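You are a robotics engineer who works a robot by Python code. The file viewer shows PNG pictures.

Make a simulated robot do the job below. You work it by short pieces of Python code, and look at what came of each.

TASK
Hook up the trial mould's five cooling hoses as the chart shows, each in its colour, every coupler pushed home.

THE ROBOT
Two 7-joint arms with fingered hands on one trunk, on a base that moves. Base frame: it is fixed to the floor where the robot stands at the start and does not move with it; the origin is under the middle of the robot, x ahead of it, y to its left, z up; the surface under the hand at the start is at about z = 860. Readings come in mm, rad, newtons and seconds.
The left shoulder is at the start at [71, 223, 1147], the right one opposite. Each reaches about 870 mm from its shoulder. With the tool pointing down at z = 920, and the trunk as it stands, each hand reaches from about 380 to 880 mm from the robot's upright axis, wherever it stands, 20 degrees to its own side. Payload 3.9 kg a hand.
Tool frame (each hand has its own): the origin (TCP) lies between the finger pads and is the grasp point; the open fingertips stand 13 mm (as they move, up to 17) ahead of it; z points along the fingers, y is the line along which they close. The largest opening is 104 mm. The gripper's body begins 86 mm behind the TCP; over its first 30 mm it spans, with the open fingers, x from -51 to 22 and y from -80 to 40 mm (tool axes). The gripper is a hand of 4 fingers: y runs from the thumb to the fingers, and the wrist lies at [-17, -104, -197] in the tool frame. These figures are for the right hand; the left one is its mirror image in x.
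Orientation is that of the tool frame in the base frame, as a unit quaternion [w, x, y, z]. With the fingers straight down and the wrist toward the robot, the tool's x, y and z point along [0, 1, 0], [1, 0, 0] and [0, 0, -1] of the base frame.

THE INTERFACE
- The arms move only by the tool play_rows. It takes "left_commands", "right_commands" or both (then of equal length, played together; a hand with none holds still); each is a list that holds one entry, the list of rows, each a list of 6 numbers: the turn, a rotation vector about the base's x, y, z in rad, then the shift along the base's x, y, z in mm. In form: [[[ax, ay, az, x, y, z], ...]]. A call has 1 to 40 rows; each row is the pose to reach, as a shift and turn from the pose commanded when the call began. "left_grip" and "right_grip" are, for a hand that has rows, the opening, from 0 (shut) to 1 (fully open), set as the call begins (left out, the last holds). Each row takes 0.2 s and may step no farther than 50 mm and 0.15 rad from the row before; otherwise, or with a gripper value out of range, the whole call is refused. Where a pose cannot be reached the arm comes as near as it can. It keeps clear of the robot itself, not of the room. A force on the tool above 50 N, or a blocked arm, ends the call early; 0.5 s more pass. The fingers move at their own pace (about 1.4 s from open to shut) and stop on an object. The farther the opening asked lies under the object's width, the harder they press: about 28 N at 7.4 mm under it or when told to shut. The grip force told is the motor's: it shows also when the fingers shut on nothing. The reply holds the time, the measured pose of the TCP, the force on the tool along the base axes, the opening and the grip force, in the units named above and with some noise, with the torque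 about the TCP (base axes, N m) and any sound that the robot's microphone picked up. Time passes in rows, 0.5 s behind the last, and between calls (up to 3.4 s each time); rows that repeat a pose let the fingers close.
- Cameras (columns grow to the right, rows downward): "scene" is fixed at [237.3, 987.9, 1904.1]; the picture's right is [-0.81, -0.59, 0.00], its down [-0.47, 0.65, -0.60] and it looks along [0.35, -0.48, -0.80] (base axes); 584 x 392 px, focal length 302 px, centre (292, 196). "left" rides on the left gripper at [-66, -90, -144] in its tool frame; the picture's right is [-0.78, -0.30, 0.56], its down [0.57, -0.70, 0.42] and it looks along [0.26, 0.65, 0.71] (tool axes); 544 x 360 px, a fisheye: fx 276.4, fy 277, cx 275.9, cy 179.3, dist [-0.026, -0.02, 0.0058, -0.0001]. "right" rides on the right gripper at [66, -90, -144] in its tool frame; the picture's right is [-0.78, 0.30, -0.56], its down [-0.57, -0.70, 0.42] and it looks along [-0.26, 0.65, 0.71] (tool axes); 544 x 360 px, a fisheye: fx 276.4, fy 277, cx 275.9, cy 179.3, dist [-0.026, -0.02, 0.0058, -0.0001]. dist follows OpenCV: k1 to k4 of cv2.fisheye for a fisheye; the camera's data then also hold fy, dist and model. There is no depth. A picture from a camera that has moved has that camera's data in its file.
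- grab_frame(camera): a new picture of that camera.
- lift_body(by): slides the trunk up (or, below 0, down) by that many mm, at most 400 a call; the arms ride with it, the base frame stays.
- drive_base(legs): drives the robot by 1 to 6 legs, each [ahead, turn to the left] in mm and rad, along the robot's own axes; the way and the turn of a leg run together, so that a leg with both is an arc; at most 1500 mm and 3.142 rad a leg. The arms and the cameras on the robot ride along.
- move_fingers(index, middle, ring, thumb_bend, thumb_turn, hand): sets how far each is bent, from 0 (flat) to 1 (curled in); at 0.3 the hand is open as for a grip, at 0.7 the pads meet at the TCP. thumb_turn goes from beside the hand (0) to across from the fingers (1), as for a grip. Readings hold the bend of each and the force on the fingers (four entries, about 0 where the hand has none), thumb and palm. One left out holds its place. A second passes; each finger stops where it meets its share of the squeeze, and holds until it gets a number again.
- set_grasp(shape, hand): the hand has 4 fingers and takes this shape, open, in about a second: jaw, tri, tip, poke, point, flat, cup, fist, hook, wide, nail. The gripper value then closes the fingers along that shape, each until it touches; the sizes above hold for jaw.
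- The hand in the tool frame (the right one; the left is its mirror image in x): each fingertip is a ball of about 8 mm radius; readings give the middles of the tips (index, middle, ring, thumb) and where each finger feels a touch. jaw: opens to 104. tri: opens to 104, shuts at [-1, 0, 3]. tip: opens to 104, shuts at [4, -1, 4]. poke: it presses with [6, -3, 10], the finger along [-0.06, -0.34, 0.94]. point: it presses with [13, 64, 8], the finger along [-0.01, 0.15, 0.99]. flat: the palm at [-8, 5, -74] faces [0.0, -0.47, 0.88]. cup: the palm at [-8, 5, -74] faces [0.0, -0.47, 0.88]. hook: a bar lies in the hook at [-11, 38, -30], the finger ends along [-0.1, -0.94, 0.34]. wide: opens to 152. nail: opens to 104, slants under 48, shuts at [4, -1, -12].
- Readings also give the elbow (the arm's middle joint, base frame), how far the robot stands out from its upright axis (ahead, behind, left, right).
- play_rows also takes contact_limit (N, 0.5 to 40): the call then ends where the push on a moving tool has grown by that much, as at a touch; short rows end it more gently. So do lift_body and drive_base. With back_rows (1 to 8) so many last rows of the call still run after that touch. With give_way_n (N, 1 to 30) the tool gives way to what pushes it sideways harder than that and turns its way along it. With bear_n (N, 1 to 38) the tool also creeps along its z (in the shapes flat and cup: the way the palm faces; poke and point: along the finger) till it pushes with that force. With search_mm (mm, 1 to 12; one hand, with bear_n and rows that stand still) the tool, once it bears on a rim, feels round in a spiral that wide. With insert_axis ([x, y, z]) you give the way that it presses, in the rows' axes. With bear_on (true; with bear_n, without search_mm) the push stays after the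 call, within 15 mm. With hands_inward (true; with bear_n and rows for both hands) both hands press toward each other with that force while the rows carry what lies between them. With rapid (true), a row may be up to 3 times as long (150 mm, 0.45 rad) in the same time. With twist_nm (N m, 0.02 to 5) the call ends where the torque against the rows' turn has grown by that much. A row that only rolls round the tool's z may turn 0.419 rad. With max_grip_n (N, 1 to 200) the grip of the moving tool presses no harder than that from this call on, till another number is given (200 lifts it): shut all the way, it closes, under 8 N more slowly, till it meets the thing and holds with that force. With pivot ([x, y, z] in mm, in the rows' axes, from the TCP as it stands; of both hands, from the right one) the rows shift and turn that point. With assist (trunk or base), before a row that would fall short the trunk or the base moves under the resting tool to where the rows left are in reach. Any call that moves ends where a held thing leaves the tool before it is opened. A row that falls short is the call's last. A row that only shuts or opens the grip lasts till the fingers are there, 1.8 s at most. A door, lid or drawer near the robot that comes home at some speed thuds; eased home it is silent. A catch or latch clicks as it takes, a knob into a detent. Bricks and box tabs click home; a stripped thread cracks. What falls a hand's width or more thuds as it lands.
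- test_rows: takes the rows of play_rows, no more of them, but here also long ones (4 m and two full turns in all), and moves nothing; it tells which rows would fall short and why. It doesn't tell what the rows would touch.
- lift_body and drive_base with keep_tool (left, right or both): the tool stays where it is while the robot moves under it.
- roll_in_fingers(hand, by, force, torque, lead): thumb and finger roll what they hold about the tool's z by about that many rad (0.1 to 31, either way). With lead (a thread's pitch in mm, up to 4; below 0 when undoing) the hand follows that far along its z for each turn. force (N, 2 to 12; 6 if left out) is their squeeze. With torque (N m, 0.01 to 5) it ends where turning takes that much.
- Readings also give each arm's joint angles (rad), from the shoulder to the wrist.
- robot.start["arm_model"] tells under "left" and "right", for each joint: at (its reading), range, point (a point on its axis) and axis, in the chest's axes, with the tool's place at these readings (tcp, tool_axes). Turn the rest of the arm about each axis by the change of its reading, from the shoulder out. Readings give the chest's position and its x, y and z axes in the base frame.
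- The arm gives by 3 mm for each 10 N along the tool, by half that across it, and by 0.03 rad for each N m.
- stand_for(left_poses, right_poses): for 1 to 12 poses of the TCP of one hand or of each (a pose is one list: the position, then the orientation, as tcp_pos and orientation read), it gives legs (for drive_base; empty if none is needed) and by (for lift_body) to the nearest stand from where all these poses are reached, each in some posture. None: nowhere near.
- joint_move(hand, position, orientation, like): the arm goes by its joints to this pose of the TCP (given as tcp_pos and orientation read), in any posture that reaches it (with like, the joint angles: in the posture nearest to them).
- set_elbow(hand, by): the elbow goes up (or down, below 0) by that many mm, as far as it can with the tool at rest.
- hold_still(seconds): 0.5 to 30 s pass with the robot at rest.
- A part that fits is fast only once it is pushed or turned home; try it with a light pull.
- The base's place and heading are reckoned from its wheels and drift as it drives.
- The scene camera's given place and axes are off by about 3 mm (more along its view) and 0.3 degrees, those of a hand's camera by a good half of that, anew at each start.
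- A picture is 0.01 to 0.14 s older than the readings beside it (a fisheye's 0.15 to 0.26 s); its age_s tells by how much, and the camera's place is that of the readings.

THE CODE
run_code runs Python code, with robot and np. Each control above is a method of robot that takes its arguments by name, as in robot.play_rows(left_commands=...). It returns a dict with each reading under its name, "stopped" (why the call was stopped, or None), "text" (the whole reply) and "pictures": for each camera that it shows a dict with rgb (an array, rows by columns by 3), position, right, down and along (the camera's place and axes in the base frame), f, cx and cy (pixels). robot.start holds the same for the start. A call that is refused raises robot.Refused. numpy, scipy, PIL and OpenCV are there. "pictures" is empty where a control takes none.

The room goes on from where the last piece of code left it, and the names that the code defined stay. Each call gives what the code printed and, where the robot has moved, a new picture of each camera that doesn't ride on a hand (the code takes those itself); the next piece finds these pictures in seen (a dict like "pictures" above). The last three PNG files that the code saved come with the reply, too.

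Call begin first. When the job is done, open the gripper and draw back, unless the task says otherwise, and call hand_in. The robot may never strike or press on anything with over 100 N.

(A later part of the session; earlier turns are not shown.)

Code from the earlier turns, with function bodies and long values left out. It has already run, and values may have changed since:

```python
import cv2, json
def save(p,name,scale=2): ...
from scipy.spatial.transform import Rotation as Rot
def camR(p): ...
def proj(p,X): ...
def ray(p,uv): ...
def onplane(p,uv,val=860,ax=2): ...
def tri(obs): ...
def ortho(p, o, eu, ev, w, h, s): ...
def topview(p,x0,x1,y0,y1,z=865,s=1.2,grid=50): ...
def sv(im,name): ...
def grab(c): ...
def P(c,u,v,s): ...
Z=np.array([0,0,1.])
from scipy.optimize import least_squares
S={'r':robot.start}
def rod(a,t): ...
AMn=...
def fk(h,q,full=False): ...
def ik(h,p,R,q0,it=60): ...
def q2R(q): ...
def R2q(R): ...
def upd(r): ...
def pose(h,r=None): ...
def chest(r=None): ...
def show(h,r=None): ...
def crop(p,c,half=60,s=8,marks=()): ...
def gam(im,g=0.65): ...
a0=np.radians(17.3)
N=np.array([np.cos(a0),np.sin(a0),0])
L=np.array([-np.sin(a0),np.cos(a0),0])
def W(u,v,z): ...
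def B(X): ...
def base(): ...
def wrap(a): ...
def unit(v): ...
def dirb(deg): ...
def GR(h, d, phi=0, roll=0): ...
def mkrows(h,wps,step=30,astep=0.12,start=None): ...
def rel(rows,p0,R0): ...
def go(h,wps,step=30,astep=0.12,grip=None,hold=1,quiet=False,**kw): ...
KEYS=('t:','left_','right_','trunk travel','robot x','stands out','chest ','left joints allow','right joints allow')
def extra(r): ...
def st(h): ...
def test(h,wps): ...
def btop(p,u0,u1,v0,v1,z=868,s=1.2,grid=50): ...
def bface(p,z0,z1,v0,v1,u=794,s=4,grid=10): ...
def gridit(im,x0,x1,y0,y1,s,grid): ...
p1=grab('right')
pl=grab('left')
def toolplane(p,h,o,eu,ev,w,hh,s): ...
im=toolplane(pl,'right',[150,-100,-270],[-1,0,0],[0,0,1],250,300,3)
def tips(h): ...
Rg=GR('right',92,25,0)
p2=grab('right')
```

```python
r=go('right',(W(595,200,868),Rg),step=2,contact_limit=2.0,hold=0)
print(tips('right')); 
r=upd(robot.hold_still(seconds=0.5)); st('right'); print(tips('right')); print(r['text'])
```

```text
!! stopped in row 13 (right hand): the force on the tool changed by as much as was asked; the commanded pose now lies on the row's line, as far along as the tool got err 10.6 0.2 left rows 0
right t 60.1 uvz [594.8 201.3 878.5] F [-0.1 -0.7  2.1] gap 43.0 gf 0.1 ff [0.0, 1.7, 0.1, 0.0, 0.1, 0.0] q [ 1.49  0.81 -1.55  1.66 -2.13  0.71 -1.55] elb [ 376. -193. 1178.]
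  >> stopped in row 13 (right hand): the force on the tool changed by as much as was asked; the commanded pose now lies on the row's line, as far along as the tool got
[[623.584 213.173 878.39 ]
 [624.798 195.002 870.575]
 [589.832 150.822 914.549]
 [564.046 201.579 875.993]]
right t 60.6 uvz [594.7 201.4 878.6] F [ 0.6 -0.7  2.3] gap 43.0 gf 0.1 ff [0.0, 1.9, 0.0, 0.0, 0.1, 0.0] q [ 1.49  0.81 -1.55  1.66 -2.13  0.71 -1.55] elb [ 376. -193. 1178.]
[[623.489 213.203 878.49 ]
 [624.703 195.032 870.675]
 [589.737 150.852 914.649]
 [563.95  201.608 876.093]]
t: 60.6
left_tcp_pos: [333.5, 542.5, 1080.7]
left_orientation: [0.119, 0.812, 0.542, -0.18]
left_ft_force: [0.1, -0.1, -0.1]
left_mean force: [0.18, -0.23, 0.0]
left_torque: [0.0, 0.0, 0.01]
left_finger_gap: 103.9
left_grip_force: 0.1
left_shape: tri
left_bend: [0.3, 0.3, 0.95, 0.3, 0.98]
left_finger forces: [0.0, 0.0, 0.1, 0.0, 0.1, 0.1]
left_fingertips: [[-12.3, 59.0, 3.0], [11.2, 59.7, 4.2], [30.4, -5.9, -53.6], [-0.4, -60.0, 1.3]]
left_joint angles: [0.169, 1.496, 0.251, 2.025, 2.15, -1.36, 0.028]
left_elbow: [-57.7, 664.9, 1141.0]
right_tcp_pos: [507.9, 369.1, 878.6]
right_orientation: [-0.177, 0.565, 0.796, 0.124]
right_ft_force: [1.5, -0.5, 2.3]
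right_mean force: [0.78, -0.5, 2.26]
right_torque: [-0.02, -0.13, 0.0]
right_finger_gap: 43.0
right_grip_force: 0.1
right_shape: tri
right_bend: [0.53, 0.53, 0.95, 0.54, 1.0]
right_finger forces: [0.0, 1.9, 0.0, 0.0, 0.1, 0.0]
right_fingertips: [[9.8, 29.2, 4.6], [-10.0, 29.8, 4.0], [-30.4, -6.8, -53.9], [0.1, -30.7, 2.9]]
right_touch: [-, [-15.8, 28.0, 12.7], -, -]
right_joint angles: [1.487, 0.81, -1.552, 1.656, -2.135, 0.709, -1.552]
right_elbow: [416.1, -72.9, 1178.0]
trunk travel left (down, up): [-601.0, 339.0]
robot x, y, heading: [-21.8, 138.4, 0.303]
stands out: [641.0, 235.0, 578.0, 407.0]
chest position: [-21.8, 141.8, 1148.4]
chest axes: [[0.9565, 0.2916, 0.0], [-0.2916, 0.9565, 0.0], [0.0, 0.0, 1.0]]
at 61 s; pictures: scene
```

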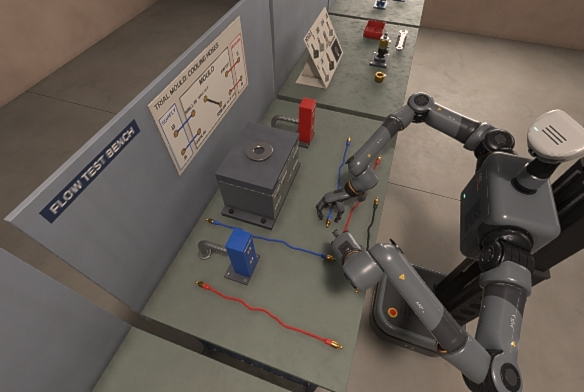

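```python
def cdir(h,phi): f=np.radians(phi); return np.array([np.cos(f)*(1 if h=='right' else -1),0,np.sin(f)])
def settle(h,p,R,n=2,tol=0.5):
    for i in range(n):
        pp,RR=pose(h)
        if np.linalg.norm(pp-p)<tol and np.linalg.norm(Rot.from_matrix(R@RR.T).as_rotvec())<0.006: break
        go(h,(p,R),hold=1,quiet=True)
Rg=GR('right',92,15,-6)
r=go('right',(W(595.5,201,890),Rg),step=5,grip=0.36,hold=2)
r=go('right',(W(595.5,201,870),Rg),step=2,contact_limit=1.5,hold=0)
print(tips('right'),r.get('right_touch'))
r=upd(robot.play_rows(right_commands=[[[0,0,0,0,0,0.5]]*8],right_grip=0)); st('right'); extra(r)
print(tips('right'),r.get('right_touch'),r['right_fingertips'])
p3=grab('right')
r=go('right',(pose('right')[0]+40*Z,None),step=8,hold=3)
print(tips('right'),r.get('right_touch'),r['right_fingertips'])
p4=grab('right')
sv(np.hstack([crop(p3,(260,230),80,5),crop(p4,(260,230),80,5)]),'a.png'); save(grab('left'),'b.png')
```

```text
right t 61.7 uvz [595.1 201.3 888.8] F [ 0.2 -0.1 -0.3] gap 34.8 gf 0.0 ff [0.0, 0.0, 0.1, 0.1, 0.0, 0.0] q [ 1.57  0.75 -1.57  1.71 -2.28  0.9  -1.48] elb [ 381. -172. 1200.]
!! stopped in row 8 (right hand): the force on the tool changed by as much as was asked; the commanded pose now lies on the row's line, as far along as the tool got err 6.2 0.2 left rows 0
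right t 63.9 uvz [595.6 200.6 876.2] F [-0.   0.5  0.5] gap 35.4 gf 0.0 ff [0.0, 0.0, 0.1, 0.0, 0.5, 0.0] q [ 1.55  0.74 -1.58  1.69 -2.29  0.89 -1.48] elb [ 384. -171. 1188.]
  >> stopped in row 8 (right hand): the force on the tool changed by as much as was asked; the commanded pose now lies on the row's line, as far along as the tool got
[[620.705 211.107 877.625]
 [623.677 192.214 872.971]
 [585.934 156.91  919.525]
 [568.742 199.654 870.474]] [None, None, None, [-6.1, -29.4, 11.7]]
right t 66.8 uvz [595.6 200.  876.7] F [-0.4  0.7  1.1] gap 7.2 gf 27.7 ff [14.3, 10.9, 0.1, 0.1, 26.0, 0.1] q [ 1.55  0.74 -1.58  1.69 -2.29  0.89 -1.48] elb [ 385. -171. 1192.]
[[606.544 209.647 874.699]
 [607.308 191.176 871.829]
 [586.405 154.601 930.298]
 [580.467 199.91  873.51 ]] [[6.8, 7.1, 5.4], [-11.1, 5.8, 3.8], None, [0.1, -10.2, 4.0]] [[8.1, 11.0, 5.4], [-10.5, 10.8, 3.4], [-29.5, -5.4, -64.2], [0.0, -15.4, 1.7]]
right t 68.5 uvz [595.1 200.  918. ] F [-0.4 -0.2 -0.6] gap 6.9 gf 28.0 ff [13.6, 10.7, 0.0, 0.0, 25.1, 0.1] q [ 1.61  0.78 -1.54  1.72 -2.2   0.92 -1.53] elb [ 377. -177. 1212.]
[[606.012 209.599 915.997]
 [606.775 191.123 913.157]
 [587.079 154.447 971.932]
 [579.934 199.866 914.792]] [[6.9, 5.9, 6.5], [-11.4, 6.3, 3.5], None, [0.6, -10.5, 4.3]] [[8.1, 11.0, 5.4], [-10.5, 10.8, 3.4], [-29.7, -4.1, -64.4], [0.0, -15.4, 1.7]]
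at 69 s; pictures: scene, a.png, b.png
```

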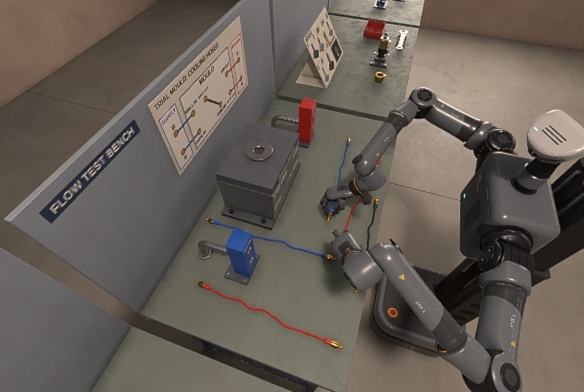

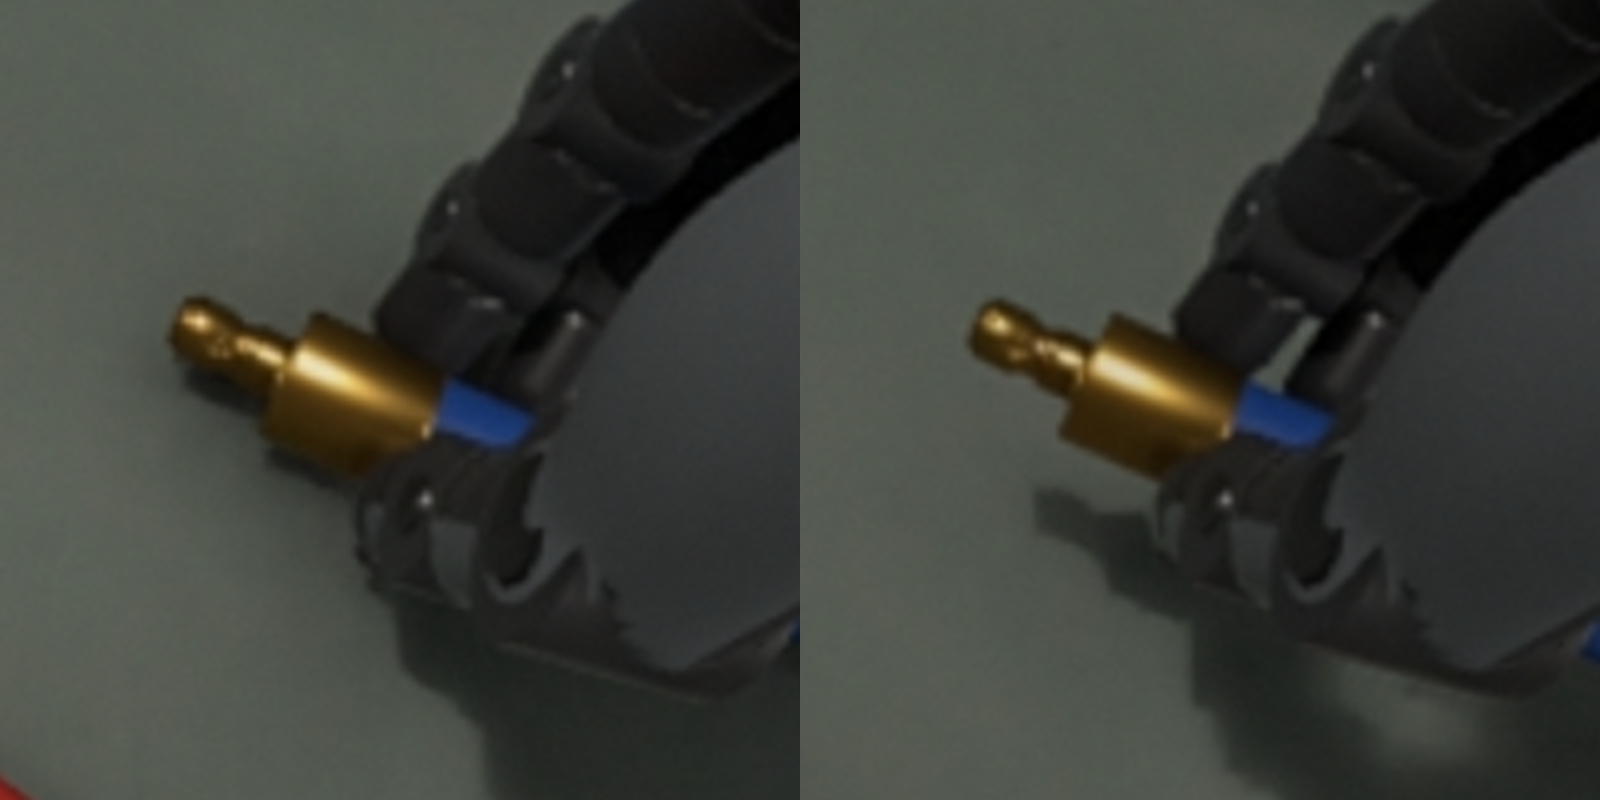

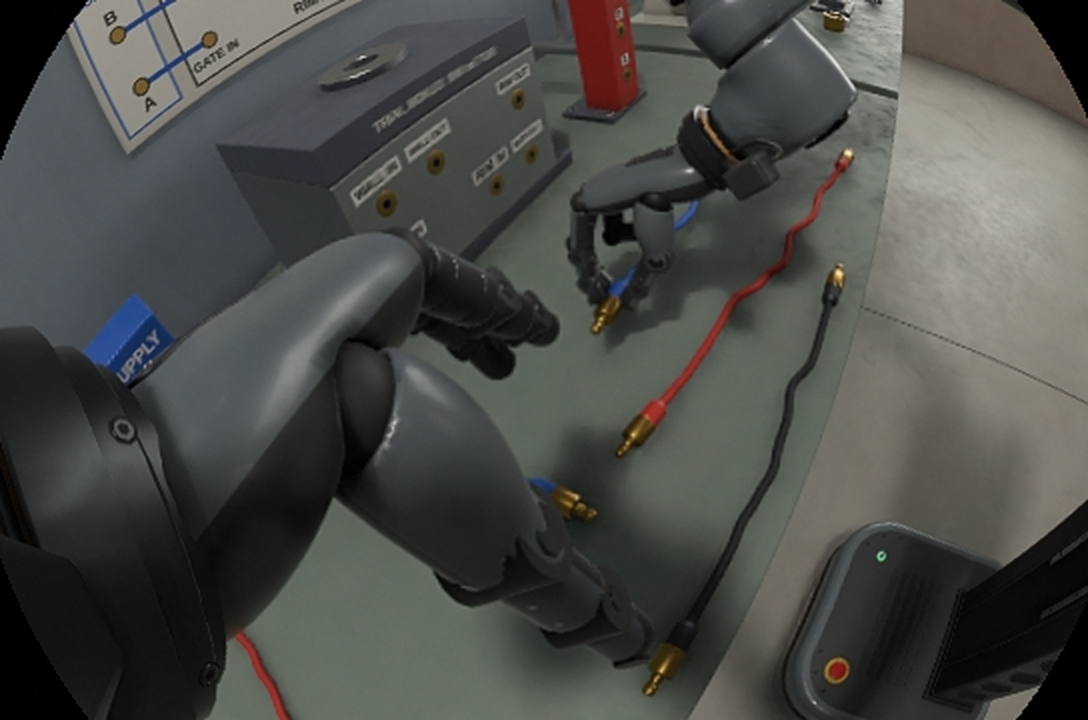

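```python
from scipy.spatial import ConvexHull
def basis(d):
    a=unit(np.cross(d,[0,0,1.]) if abs(d[2])<0.9 else np.cross(d,[1.,0,0])); return a,np.cross(d,a)
TH=np.linspace(0,2*np.pi,36,endpoint=False)
def circ(c,d,r):
    a,b=basis(d); return c+r*(np.cos(TH)[:,None]*a+np.sin(TH)[:,None]*b)
PARTS=[[(0,10),(-20,10)],[(0,3.8),(8,3.8)],[(8,3.3),(9.5,4.3),(11.5,4.6),(13.5,4.2),(15,3.0),(16,1.2)]]
BOOT=[(-20,9),(-35,9),(-39,7),(-41,4.5)]
def hulls(p,c,d,parts=PARTS):
    out=[]
    for pr in parts:
        uv=proj(p,np.vstack([circ(c+s*d,d,r) for s,r in pr])); out.append(uv[ConvexHull(uv).vertices])
    return out
def sdf(poly,pts):
    e=np.roll(poly,-1,0)-poly; l=np.linalg.norm(e,axis=1); k=l>1e-6; e=e[k]/l[k,None]; n=np.stack([e[:,1],-e[:,0]],1)
    return (pts@n.T-(poly[k]*n).sum(1)).max(1)
def brass(rgb):
    f=np.asarray(rgb).astype(float); R_,G_,B_=f[...,0],f[...,1],f[...,2]
    b=(R_-B_)/(R_+G_+B_+40); red=(R_-G_)/(R_+G_+20)
    return np.clip((b-0.04)/0.17,0,1)*np.clip((0.36-red)/0.1,0,1)
def fitc(obs,c0,d0,smin=-20,prior=None,free_pitch=False,zfix=None):
    # obs: list of pictures; returns shoulder centre and axis
    c=np.array(c0,float); d=unit(d0)
    for blur in [4,2,0.9]:
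        data=[]
        for p in obs:
            m=brass(p['rgb']); m=cv2.morphologyEx(m.astype(np.float32),cv2.MORPH_CLOSE,np.ones((5,5),np.uint8))
            if blur>1: m=cv2.GaussianBlur(m,(0,0),blur*0.6)
            H=np.vstack(hulls(p,c,d)); lo=np.maximum(H.min(0)-4*blur-4,0).astype(int); hi=np.minimum(H.max(0)+4*blur+4,[m.shape[1]-1,m.shape[0]-1]).astype(int)
            U,V=np.meshgrid(np.arange(lo[0],hi[0]+1),np.arange(lo[1],hi[1]+1)); pts=np.stack([U.ravel(),V.ravel()],1).astype(float)
            if smin>-20:
                a=proj(p,c+smin*d); e=unit(proj(p,c+10*d)-a); pts=pts[(pts-a)@e>0]
            data.append((p,pts,m[pts[:,1].astype(int),pts[:,0].astype(int)]))
        a,b=basis(d)
        def un(x):
            cc=c+x[:3]; dd=unit(d+a*x[3]/30+(b*x[4]/30 if free_pitch else 0))
            if zfix is not None: cc=np.r_[cc[:2],zfix]
            return cc,dd
        def f(x):
            cc,dd=un(x); res=[]
            for p,pts,m in data:
                sd=np.min([sdf(hh,pts) for hh in hulls(p,cc,dd)],0)
                res.append(1/(1+np.exp(np.clip(sd/(blur*0.45),-30,30)))-m)
            res.append(x*0.02)
            if prior: res.append(prior(cc,dd))
            return np.concatenate(res)
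        s=least_squares(f,np.zeros(5),diff_step=None,x_scale=1,max_nfev=30,loss='soft_l1',f_scale=0.5); c,d=un(s.x)
    return c,d,float(np.sqrt(np.mean(s.fun**2)))
def ovl(p,c,d,half=50,s=6,marks=(),g=0.8,center=None):
    cen=proj(p,c-5*d) if center is None else proj(p,center); im=gam(crop(p,cen,half,s,marks),g).copy()
    for hh in hulls(p,c,d,PARTS+[BOOT]):
        cv2.polylines(im,[np.round((hh-(cen-half))*s).astype(np.int32)],True,(0,255,255),1)
    return im
def ang(d): b=B(d); return round(float(np.degrees(np.arctan2(b[1],b[0]))),1),round(float(np.degrees(np.arcsin(b[2]))),1)
CM={'left':(np.array([-66,-90,-144.])),'right':np.array([66,-90,-144.])}
ims=[]
for p,sm in [(p1,-20),(p2,-12),(p3,-10)]:
    c,d,e=fitc([p],W(594,225,870),dirb(92),sm,zfix=870); print(B(c),ang(d),e); ims.append(ovl(p,c,d,40,6))
pl=grab('left')
c,d,e=fitc([p4,pl],W(594,225,911),dirb(92),-10,free_pitch=True); print(B(c),ang(d),e); 
t,R=pose('right'); print('tool',R.T@(c-t),R.T@d)
sv(np.vstack([np.hstack(ims),np.hstack([ovl(p4,c,d,40,6),ovl(pl,c,d,20,12),ims[0]*0])]),'a.png')
```

```text
[592.657 224.34  870.   ] (93.5, 0.0) 0.11914737497585381
[593.535 224.557 870.   ] (92.4, 0.0) 0.11039504352803545
[595.368 224.221 870.   ] (92.7, 0.0) 0.11381373157634396
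[594.626 224.255 909.416] (94.3, 1.1) 0.11924876472309877
tool [21.263 -0.462 14.517] [ 0.972 -0.036  0.234]
at 69 s; pictures: a.png
```

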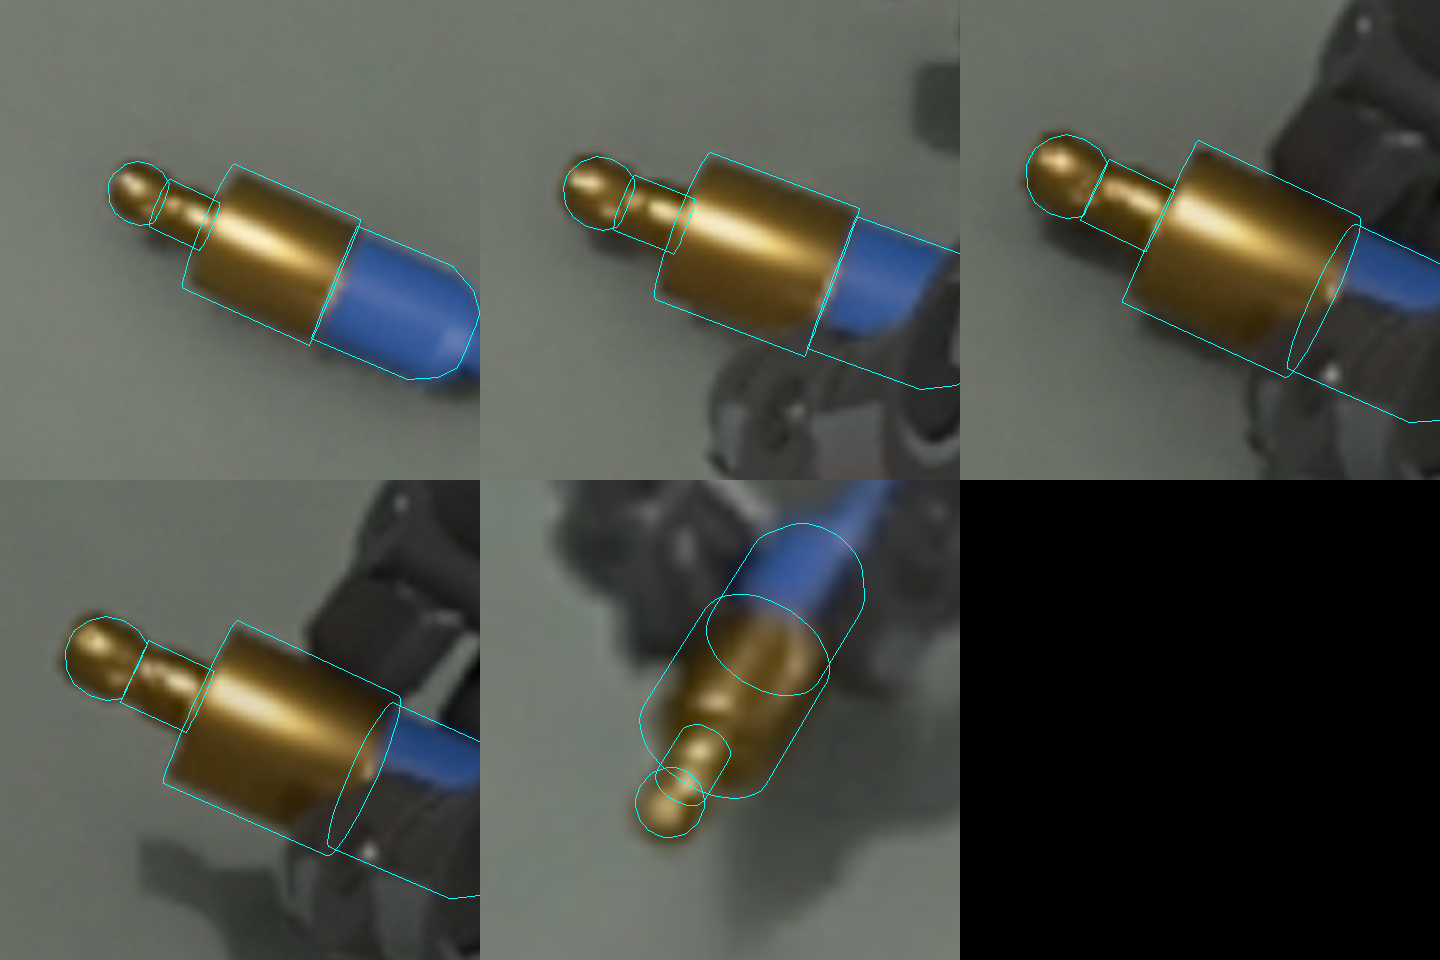

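```python
r=go('right',(W(595.5,200,877),None),step=6,hold=1)
r=upd(robot.play_rows(right_commands=[[[0]*6]*4],right_grip=0.4))
r=go('right',[(W(595.5,200,930),None),(W(480,-80,1150),GR('right',60,15))],step=25)
z=unit(N*0.6-Z*0.8); y=unit(N*0.8+Z*0.6); Rl=np.array([np.cross(y,z),y,z]).T
wp=[(W(260,620,1050),Rl),(W(250,680,740),Rl)]
test('left',wp)
```

```text
right t 70.4 uvz [594.5 201.1 877.4] F [0.8 0.7 1.5] gap 7.0 gf 20.0 ff [13.4, 8.3, 0.1, 0.0, 22.2, 0.1] q [ 1.55  0.74 -1.57  1.69 -2.29  0.89 -1.48] elb [ 386. -172. 1188.]
right t 76.7 uvz [ 480.6  -79.6 1149.6] F [-0.5  0.5 -0.8] gap 41.8 gf 0.1 ff [0.0, 0.0, 0.0, 0.0, 0.1, 0.0] q [ 1.85  1.84 -1.3   2.19 -1.57  1.4  -1.74] elb [ 141. -343. 1279.]
left hand would fall short: row 2, 3, 4, 5 (row 2: joint 1, 4 at its end (1 is at the shoulder); short by 39.0 mm and 0.14 rad; another posture of the arm reaches the last pose; with assist the robot looks for a place from which the rows are in reach)
left fingertips at the last pose, as now bent (base frame): [[86.0, 726.0, 774.0], [80.0, 748.0, 774.0], [-10.0, 740.0, 780.0], [-10.0, 709.0, 704.0]]
at 77 s; pictures: scene
```

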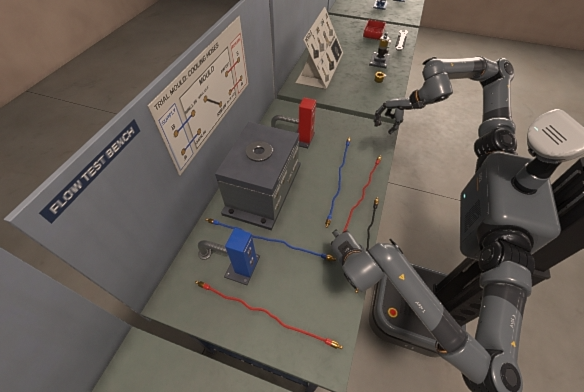

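```python
Rl=GR('left',-100,0)
wp=[(W(330,720,1050),Rl),(W(255,780,1000),Rl),(W(255,780,770),Rl)]
t_=test('left',wp)
if 'every row' in t_['text']:
    r=go('left',wp); pl=grab('left'); save(pl,'a.png')
    r=go('left',[(W(255,780,1000),Rl),(W(380,620,1150),GR('left',-90,15))])
```

```text
every row is in reach
left fingertips at the last pose, as now bent (base frame): [[70.0, 815.0, 768.0], [68.0, 838.0, 767.0], [0.0, 849.0, 825.0], [-49.0, 812.0, 770.0]]
left t 82.0 uvz [253.3 779.3 770.9] F [ 0.2 -0.4 -0.5] gap 103.9 gf 0.0 ff [0.0, 0.0, 0.1, 0.0, 0.0, 0.1] q [-0.56  0.55  0.9   1.77  1.3  -1.38 -0.92] elb [-49. 525. 947.]
left t 86.0 uvz [ 380.6  620.8 1151.1] F [-0.7  0.2  0.2] gap 103.9 gf 0.1 ff [0.0, 0.1, 0.0, 0.0, 0.0, 0.0] q [-0.44  1.23  1.22  2.08  1.79 -1.7   0.32] elb [  29.  644. 1089.]
at 86 s; pictures: scene, a.png
```

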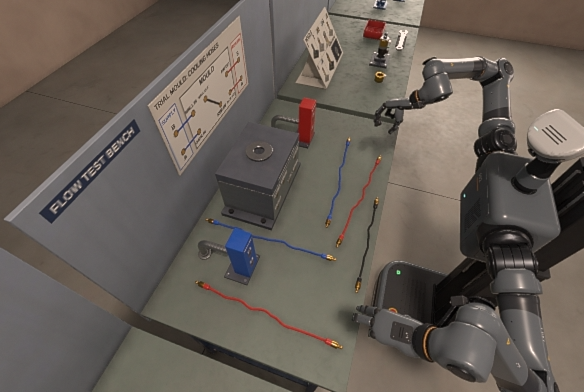

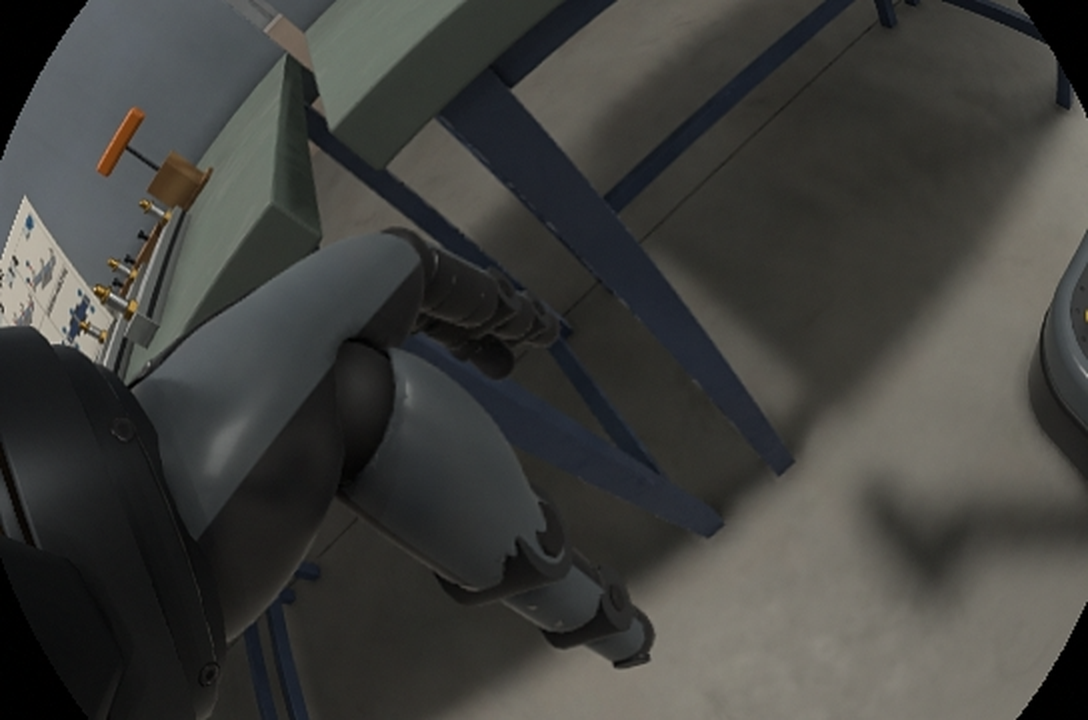

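```python
def drive_to(u,v,hd=0,back=False,**kw):
    b=base(); t=W(u,v,0)[:2]; d=t-b[:2]; a=np.arctan2(d[1],d[0]); dist=float(np.linalg.norm(d)); legs=[]
    if dist>5:
        if back: a=wrap(a+np.pi); dist=-dist
        legs=[[0,float(wrap(a-b[2]))],[dist,0]]
    else: a=b[2]
    legs.append([0,float(wrap(a0+np.radians(hd)-a))])
    legs=[l for l in legs if abs(l[0])>1 or abs(l[1])>0.004]
    r=upd(robot.drive_base(legs=legs,**kw)); b=base(); print('base',B([b[0],b[1],0]).round(1),round(np.degrees(b[2]-a0),1),r['stopped']); extra(r); return r
def simpath(h,wps,q0,bs,p0R0,zc=1147):
    Rb=rod(Z,a0+np.radians(bs[2])); c=W(bs[0],bs[1],zc); q=np.array(q0); out=[]
    cur=p0R0
    for w in wps:
        worst=0;mm=9
        for p,R in mkrows(h,[w],60,0.25,start=cur):
            q,e,ea,m=ik(h,Rb.T@(p-c),Rb.T@R,q,20); worst=max(worst,e+100*ea); mm=min(mm,m)
        cur=(p,R); print(B(p).round(0),'err',round(worst,1),'margin',round(mm,2),q.round(2))
    return q
r=drive_to(120,375,0)
st('left');st('right')
Pl=grab('left');Pr=grab('right');Ps=grab('scene')
sv(btop(Ps,380,1100,-420,760,868,1.2),'a.png');save(Pr,'b.png')
```

```text
base [127.5 374.2   0. ] 0.1 None
left t 93.8 uvz [ 484.2  861.9 1149.5] F [-0.5  0.5 -1.6] gap 103.9 gf 0.0 ff [0.0, 0.1, 0.0, 0.1, 0.0, 0.1] q [-0.44  1.23  1.22  2.09  1.79 -1.7   0.32] elb [ 131.  881. 1088.]
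right t 93.8 uvz [ 590.   161.1 1150.1] F [ 0.3  0.4 -0.2] gap 41.8 gf 0.1 ff [0.0, 0.0, 0.0, 0.0, 0.1, 0.1] q [ 1.85  1.84 -1.3   2.19 -1.57  1.4  -1.74] elb [ 252. -108. 1277.]
at 94 s; pictures: scene, a.png, b.png
```

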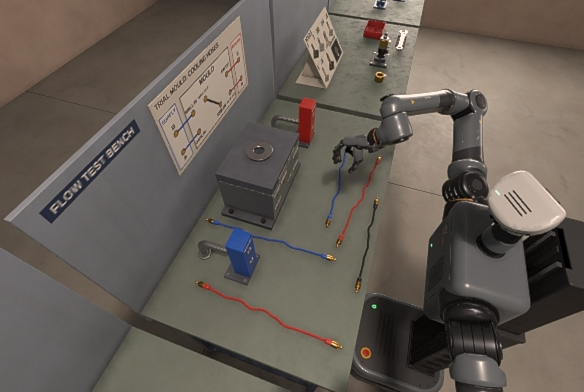

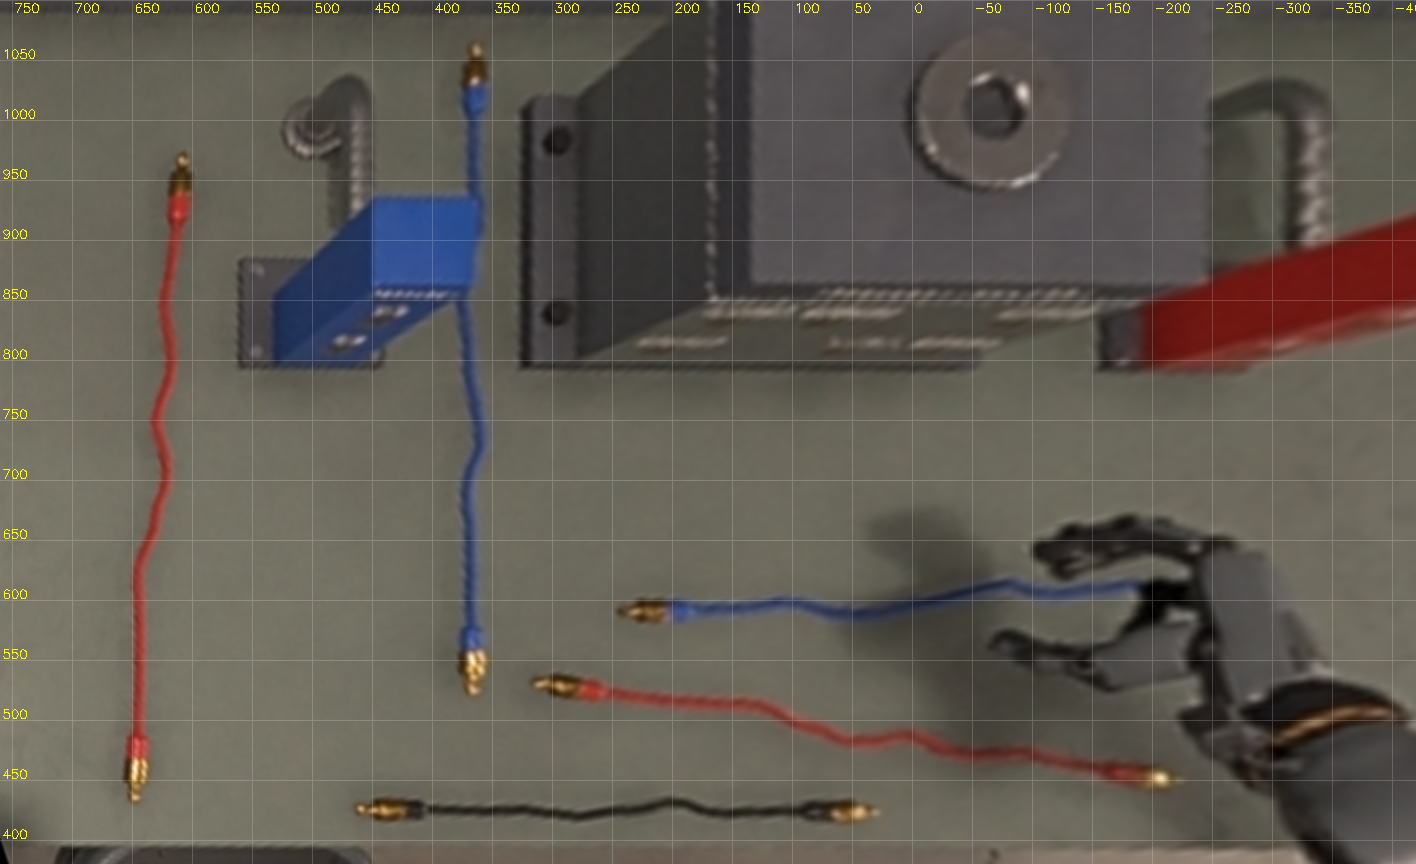

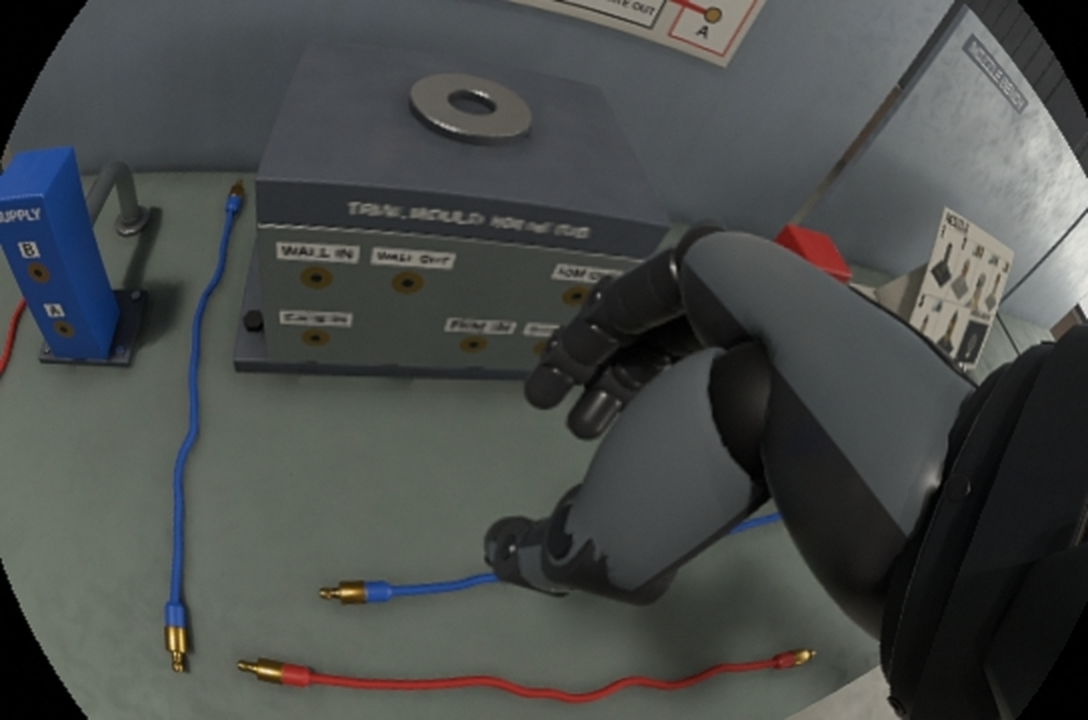

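```python
h='right'
wp=[(W(562,366,1000),GR(h,120,15,0)),(W(562,366,930),GR(h,181,15,-6)),(W(562,366,876),GR(h,181,15,-6)),(W(420,420,1150),GR(h,170,15,0)),(W(500,480,1080),GR(h,90,15,0)),(W(680,502,930),GR(h,0,15,20)),(W(770,502,930),GR(h,0,15,20))]
simpath(h,wp,S['r']['right_joint angles'],(127,374,0),pose(h))
test(h,wp)
```

```text
[ 562.  366. 1000.] err 0.0 margin 0.24 [ 1.47  1.31 -1.3   2.16 -1.64  0.83 -2.32]
[562. 366. 930.] err 124.1 margin 0.03 [ 0.71  0.59 -0.53  1.59 -1.54  1.53 -2.97]
[562. 366. 876.] err 138.6 margin 0.03 [ 0.66  0.59 -0.6   1.53 -1.56  1.45 -2.97]
[ 420.  420. 1150.] err 112.0 margin 0.03 [ 1.22  0.71 -0.53  2.03 -1.32  1.53 -2.91]
[ 500.  480. 1080.] err 0.0 margin 0.3 [ 2.03  0.83 -1.34  2.09 -1.7   1.33 -1.26]
[680. 502. 930.] err 0.0 margin 0.51 [ 1.89  0.22 -1.74  1.06 -1.4   1.48 -0.3 ]
[770. 502. 930.] err 0.0 margin 0.4 [ 1.78  0.   -1.7   0.46 -1.47  1.52 -0.65]
right hand would fall short: row 5, 6, 7, 8, 9, 10 (row 5: joint 7 at its end (1 is at the shoulder); short by 22.0 mm and 0.349 rad; another posture of the arm reaches the last pose; with assist the robot looks for a place from which the rows are in reach)
right fingertips at the last pose, as now bent (base frame): [[603.0, 685.0, 918.0], [584.0, 681.0, 913.0], [547.0, 687.0, 974.0], [578.0, 736.0, 937.0]]
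at 94 s; pictures: scene
```

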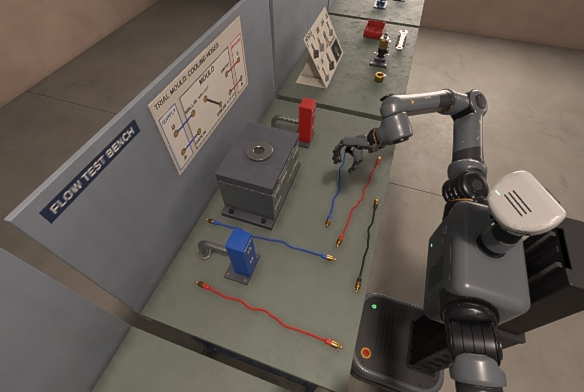

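```python
r=go('right',(W(520,-60,1150),GR('right',60,15)))
h='left'
wp=[(W(562,450,1050),GR(h,-140,15,0)),(W(562,366,930),GR(h,-179,15,-6)),(W(562,366,876),GR(h,-179,15,-6)),(W(420,420,1150),GR(h,-170,15,0)),(W(520,330,1080),GR(h,-90,15,0)),(W(680,249,930),GR(h,0,15,30)),(W(770,249,930),GR(h,0,15,30))]
simpath(h,wp,S['r']['left_joint angles'],(127,374,0),pose(h))
test(h,wp)
```

```text
right t 95.9 uvz [ 519.8  -58.8 1149.5] F [-1.1  0.8  0.1] gap 41.8 gf 0.1 ff [0.0, 0.0, 0.1, 0.1, 0.0, 0.0] q [ 1.83  2.51 -1.5   2.07 -1.36  1.24 -2.58] elb [  73.  -86. 1216.]
[ 562.  450. 1050.] err 0.0 margin 0.1 [-0.75  2.32  1.05  2.23  2.37 -0.64  0.08]
[562. 366. 930.] err 141.3 margin 0.03 [-1.12  2.54  1.24  1.83  2.83 -0.73 -0.98]
[562. 366. 876.] err 191.5 margin 0.03 [-1.12  2.54  1.19  1.82  2.83 -0.65 -1.09]
[ 420.  420. 1150.] err 110.8 margin 0.03 [-0.69  2.21  1.45  2.28  2.8  -1.05 -0.23]
[ 520.  330. 1080.] err 46.2 margin 0.03 [-0.69  2.54  1.32  2.47  1.49 -0.96  2.03]
[680. 249. 930.] err 334.5 margin 0.03 [-1.12  2.54  1.35  1.92  1.66 -1.21  2.97]
[770. 249. 930.] err 419.7 margin 0.03 [-1.12  2.54  1.31  1.71  1.7  -1.16  2.97]
left hand would fall short: row 10, 11, 12, 13, 14, 16 (row 10: joint 4 at its end (1 is at the shoulder); short by 28.0 mm and 0.262 rad; another posture of the arm reaches the last pose; with assist the robot looks for a place from which the rows are in reach)
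left fingertips at the last pose, as now bent (base frame): [[658.0, 518.0, 901.0], [637.0, 509.0, 895.0], [615.0, 468.0, 972.0], [677.0, 415.0, 960.0]]
at 96 s; pictures: scene
```

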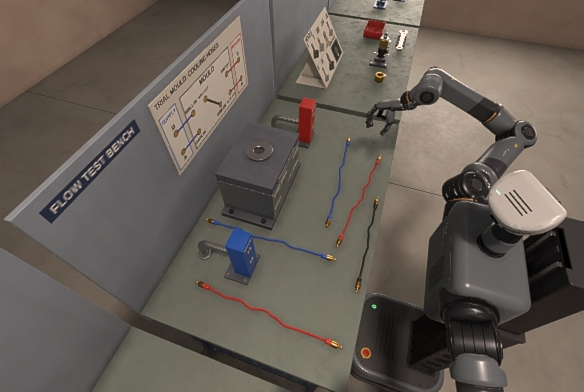

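```python
rng=np.random.default_rng(0)
def tochest(p,R,bs=None):
    if bs is None: c,Rb=chest()
    else: Rb=rod(Z,a0+np.radians(bs[2])); c=W(bs[0],bs[1],bs[3] if len(bs)>3 else 1147)
    return Rb.T@(p-c),Rb.T@R,c,Rb
def sols(h,p,R,bs=None,n=40,pr=True):
    pc,Rc,c,Rb=tochest(p,R,bs); m=AMn[h]; out=[]
    for i in range(n):
        q0=rng.uniform(m['rng'][:,0],m['rng'][:,1]); q,e,ea,mg=ik(h,pc,Rc,q0,70)
        if e<1 and ea<0.01 and not any(np.abs(q-o[0]).max()<0.35 for o in out):
            el=B(c+Rb@fk(h,q,True)[2][3]); out.append((q,mg,el))
    out.sort(key=lambda o:-o[1])
    if pr:
        for q,mg,el in out[:6]: print('  ',q.round(2),round(mg,2),el.round(0))
    return out
for nm,w in [('pick',wp[2]),('pull',wp[3]),('mid',wp[4]),('pre',wp[5]),('ins',wp[6])]:
    print(nm); sols('left',*w)
```

```text
pick
   [ 1.28  0.97 -1.57  1.68 -0.79  0.8   2.13] 0.84 [ 450.  770. 1143.]
   [ 0.67  0.64 -0.69  1.6  -1.52  1.34  2.39] 0.62 [400. 737. 982.]
   [ 0.75  0.78 -0.81  1.99  1.64 -1.2  -0.4 ] 0.52 [ 407.  764. 1016.]
   [ 2.18  0.53 -2.44  1.68 -2.51 -0.73 -1.73] 0.12 [ 461.  596. 1333.]
pull
   [ 2.02  1.6  -1.61  2.26 -0.56  1.04  2.7 ] 0.25 [ 310.  839. 1302.]
   [-0.22  2.34  0.61  2.2  -0.14  0.99  2.37] 0.23 [ 247.  801. 1355.]
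   [-0.7   2.23  1.46  2.28  2.79 -1.03 -0.23] 0.07 [ 269.  821. 1324.]
   [ 1.15  1.32 -0.33  2.46  2.34 -1.28  0.23] 0.05 [ 371.  842. 1197.]
mid
   [ 2.05  1.06 -1.43  2.2  -1.67  1.21 -1.37] 0.32 [ 417.  732. 1335.]
pre
   [ 1.79  0.35 -1.64  1.2  -1.47  1.37 -0.24] 0.64 [ 500.  563. 1229.]
ins
   [ 1.76  0.17 -1.69  0.7  -1.38  1.36 -0.57] 0.57 [ 495.  517. 1202.]
   [ 1.19 -0.15 -0.64  0.98  0.44 -1.85  2.64] 0.15 [ 459.  486. 1053.]
   [ 1.15 -0.32 -0.36  0.89  0.09 -1.86  2.49] 0.08 [ 436.  452. 1044.]
   [ 1.6   0.21 -1.4   1.13  1.39 -1.51  2.96] 0.04 [ 502.  540. 1167.]
at 96 s; pictures: none, as the robot has not moved
```

```python
h='right'
wp=[(W(562,200,1080),GR(h,0,15,0)),(W(540,300,1020),GR(h,-90,15,0)),(W(562,366,950),GR(h,-179,15,-6)),(W(562,366,876),GR(h,-179,15,-6)),(W(400,400,1120),GR(h,-170,15,0)),(W(450,300,1060),GR(h,-90,15,0)),(W(680,249,930),GR(h,0,15,0)),(W(770,249,930),GR(h,0,15,0))]
for zc in [1147,1300]:
    simpath(h,wp,S['r']['right_joint angles'],(127,374,0),pose(h),zc); print()
test(h,wp)
```

```text
[ 562.  200. 1080.] err 0.0 margin 0.07 [ 2.2   1.21 -1.79  2.07 -1.46  1.86 -0.38]
[ 540.  300. 1020.] err 0.0 margin 0.15 [ 1.96  0.78 -1.91  1.52 -0.67  1.79  0.98]
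[562. 366. 950.] err 0.0 margin 0.28 [ 1.46  1.11 -1.61  1.76 -0.65  0.9   2.12]
[562. 366. 876.] err 0.0 margin 0.78 [ 1.31  1.03 -1.62  1.7  -0.72  0.83  2.04]
[ 400.  400. 1120.] err 0.0 margin 0.35 [ 2.02  1.24 -1.63  2.16 -0.47  0.99  2.47]
[ 450.  300. 1060.] err 0.0 margin 0.24 [ 1.93  0.94 -1.7   1.86 -0.65  1.76  1.25]
[680. 249. 930.] err 0.0 margin 0.18 [ 1.93  0.74 -1.95  1.6  -1.6   1.57 -0.36]
[770. 249. 930.] err 0.0 margin 0.43 [ 1.82  0.61 -1.89  1.19 -1.66  1.57 -0.6 ]

[ 562.  200. 1080.] err 9.0 margin 0.03 [ 1.82  1.05 -1.81  2.11 -1.74  1.72 -0.12]
[ 540.  300. 1020.] err 0.0 margin 0.33 [ 1.62  0.65 -1.87  1.43 -0.91  1.62  0.98]
[562. 366. 950.] err 0.0 margin 0.43 [ 1.09  0.91 -1.52  1.56 -0.86  0.82  1.98]
[562. 366. 876.] err 0.0 margin 1.04 [ 0.95  0.79 -1.51  1.38 -0.89  0.81  1.86]
[ 400.  400. 1120.] err 0.0 margin 0.31 [ 1.64  1.12 -1.67  2.2  -0.86  0.76  2.48]
[ 450.  300. 1060.] err 0.0 margin 0.4 [ 1.61  0.8  -1.74  1.81 -0.94  1.57  1.25]
[680. 249. 930.] err 0.0 margin 0.36 [ 1.61  0.55 -1.95  1.41 -1.81  1.46 -0.24]
[770. 249. 930.] err 0.0 margin 0.55 [ 1.52  0.43 -1.86  0.98 -1.85  1.44 -0.53]

right hand would fall short: row 9, 10, 11, 12, 13, 14, 15, 16 (row 9: joint 7 at its end (1 is at the shoulder); short by 6.0 mm and 1.501 rad; another posture of the arm reaches the last pose; with assist the robot looks for a place from which the rows are in reach)
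right fingertips at the last pose, as now bent (base frame): [[679.0, 440.0, 928.0], [661.0, 435.0, 923.0], [618.0, 459.0, 974.0], [653.0, 494.0, 927.0]]
at 96 s; pictures: scene
```

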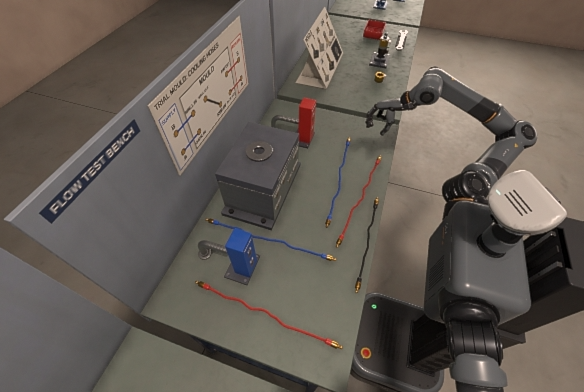

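```python
r=upd(robot.lift_body(by=150)); st('left');st('right')
def jmove(h,p,R,like):
    r=upd(robot.joint_move(hand=h,position=[float(x) for x in p],orientation=R2q(R),like=[float(x) for x in like])); st(h); extra(r); return r
pL=W(520,800,1250);RL=GR('left',-70,15)
o=sols('left',pL,RL)
ql=min(o,key=lambda s:np.abs(s[0]-np.array([1.7,1.4,-1.5,2.,-1.6,1.3,-1.8])).sum())[0]; print(ql)
jmove('left',pL,RL,ql)
h='right'
r=go(h,[(W(562,200,1100),GR(h,0,15,0))])
r=go(h,[(W(540,300,1020),GR(h,-90,15,0))])
r=go(h,[(W(570,366,930),GR(h,-179,15,-6))],grip=0.36)
p=grab(h); c,d,e=fitc([p],W(537,366,870),dirb(181),-12,zfix=870); print(B(c),ang(d),e); sv(ovl(p,c,d,50,6),'a.png'); save(p,'b.png')
```

```text
left t 98.3 uvz [ 483.4  861.  1299.6] F [0.1 0.1 0.2] gap 103.9 gf 0.1 ff [0.1, 0.0, 0.0, 0.1, 0.0, 0.1] q [-0.44  1.23  1.22  2.09  1.79 -1.7   0.32] elb [ 133.  880. 1239.]
right t 98.3 uvz [ 519.7  -60.3 1299.9] F [-0.3  0.3  1.3] gap 41.8 gf 0.1 ff [0.1, 0.1, 0.0, 0.1, 0.0, 0.1] q [ 1.82  2.5  -1.48  2.06 -1.35  1.24 -2.58] elb [  76.  -85. 1365.]
   [ 2.28  0.03  1.87  2.11 -1.47 -1.52 -1.22] 0.41 [ 436.  491. 1485.]
   [-0.55  1.24  1.09  2.03 -1.61  1.48 -2.65] 0.35 [ 119.  878. 1245.]
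   [-0.53  1.19  1.06  2.41  1.47 -1.51  0.83] 0.1 [ 115.  874. 1231.]
   [2.38 0.02 1.97 2.48 1.68 1.45 1.57] 0.03 [ 417.  482. 1504.]
   [ 1.8   2.54 -1.63  2.12 -1.3   1.08 -2.77] 0.03 [  65.  840. 1359.]
[ 1.801  2.535 -1.635  2.12  -1.295  1.083 -2.77 ]
left t 110.7 uvz [ 520.   801.4 1250.6] F [ 0.6 -0.6 -0.6] gap 103.9 gf 0.1 ff [0.1, 0.0, 0.1, 0.1, 0.1, 0.0] q [ 1.7   2.53 -1.57  2.12 -1.25  1.04 -2.78] elb [  62.  834. 1374.]
right t 113.6 uvz [ 561.5  197.9 1101.5] F [ 0.6  0.  -0.7] gap 41.8 gf 0.1 ff [0.1, 0.0, 0.0, 0.0, 0.1, 0.0] q [ 1.66  1.13 -1.57  2.13 -1.79  1.88 -0.19] elb [ 433.  -14. 1396.]
right t 117.1 uvz [ 540.3  300.5 1018.8] F [-1.3  0.2  0.1] gap 41.8 gf 0.0 ff [0.1, 0.1, 0.1, 0.0, 0.0, 0.1] q [ 1.56  0.68 -1.78  1.44 -0.98  1.66  1.02] elb [ 500.   82. 1331.]
right t 120.4 uvz [568.7 366.8 929.8] F [ 1.   0.1 -0.4] gap 35.5 gf 0.1 ff [0.0, 0.0, 0.0, 0.0, 0.0, 0.1] q [ 1.2   0.9  -1.72  1.53 -0.65  0.74  1.83] elb [ 454.   -3. 1256.]
[547.533 371.061 870.   ] (178.9, 0.0) 0.11145238581521205
at 120 s; pictures: scene, a.png, b.png
```

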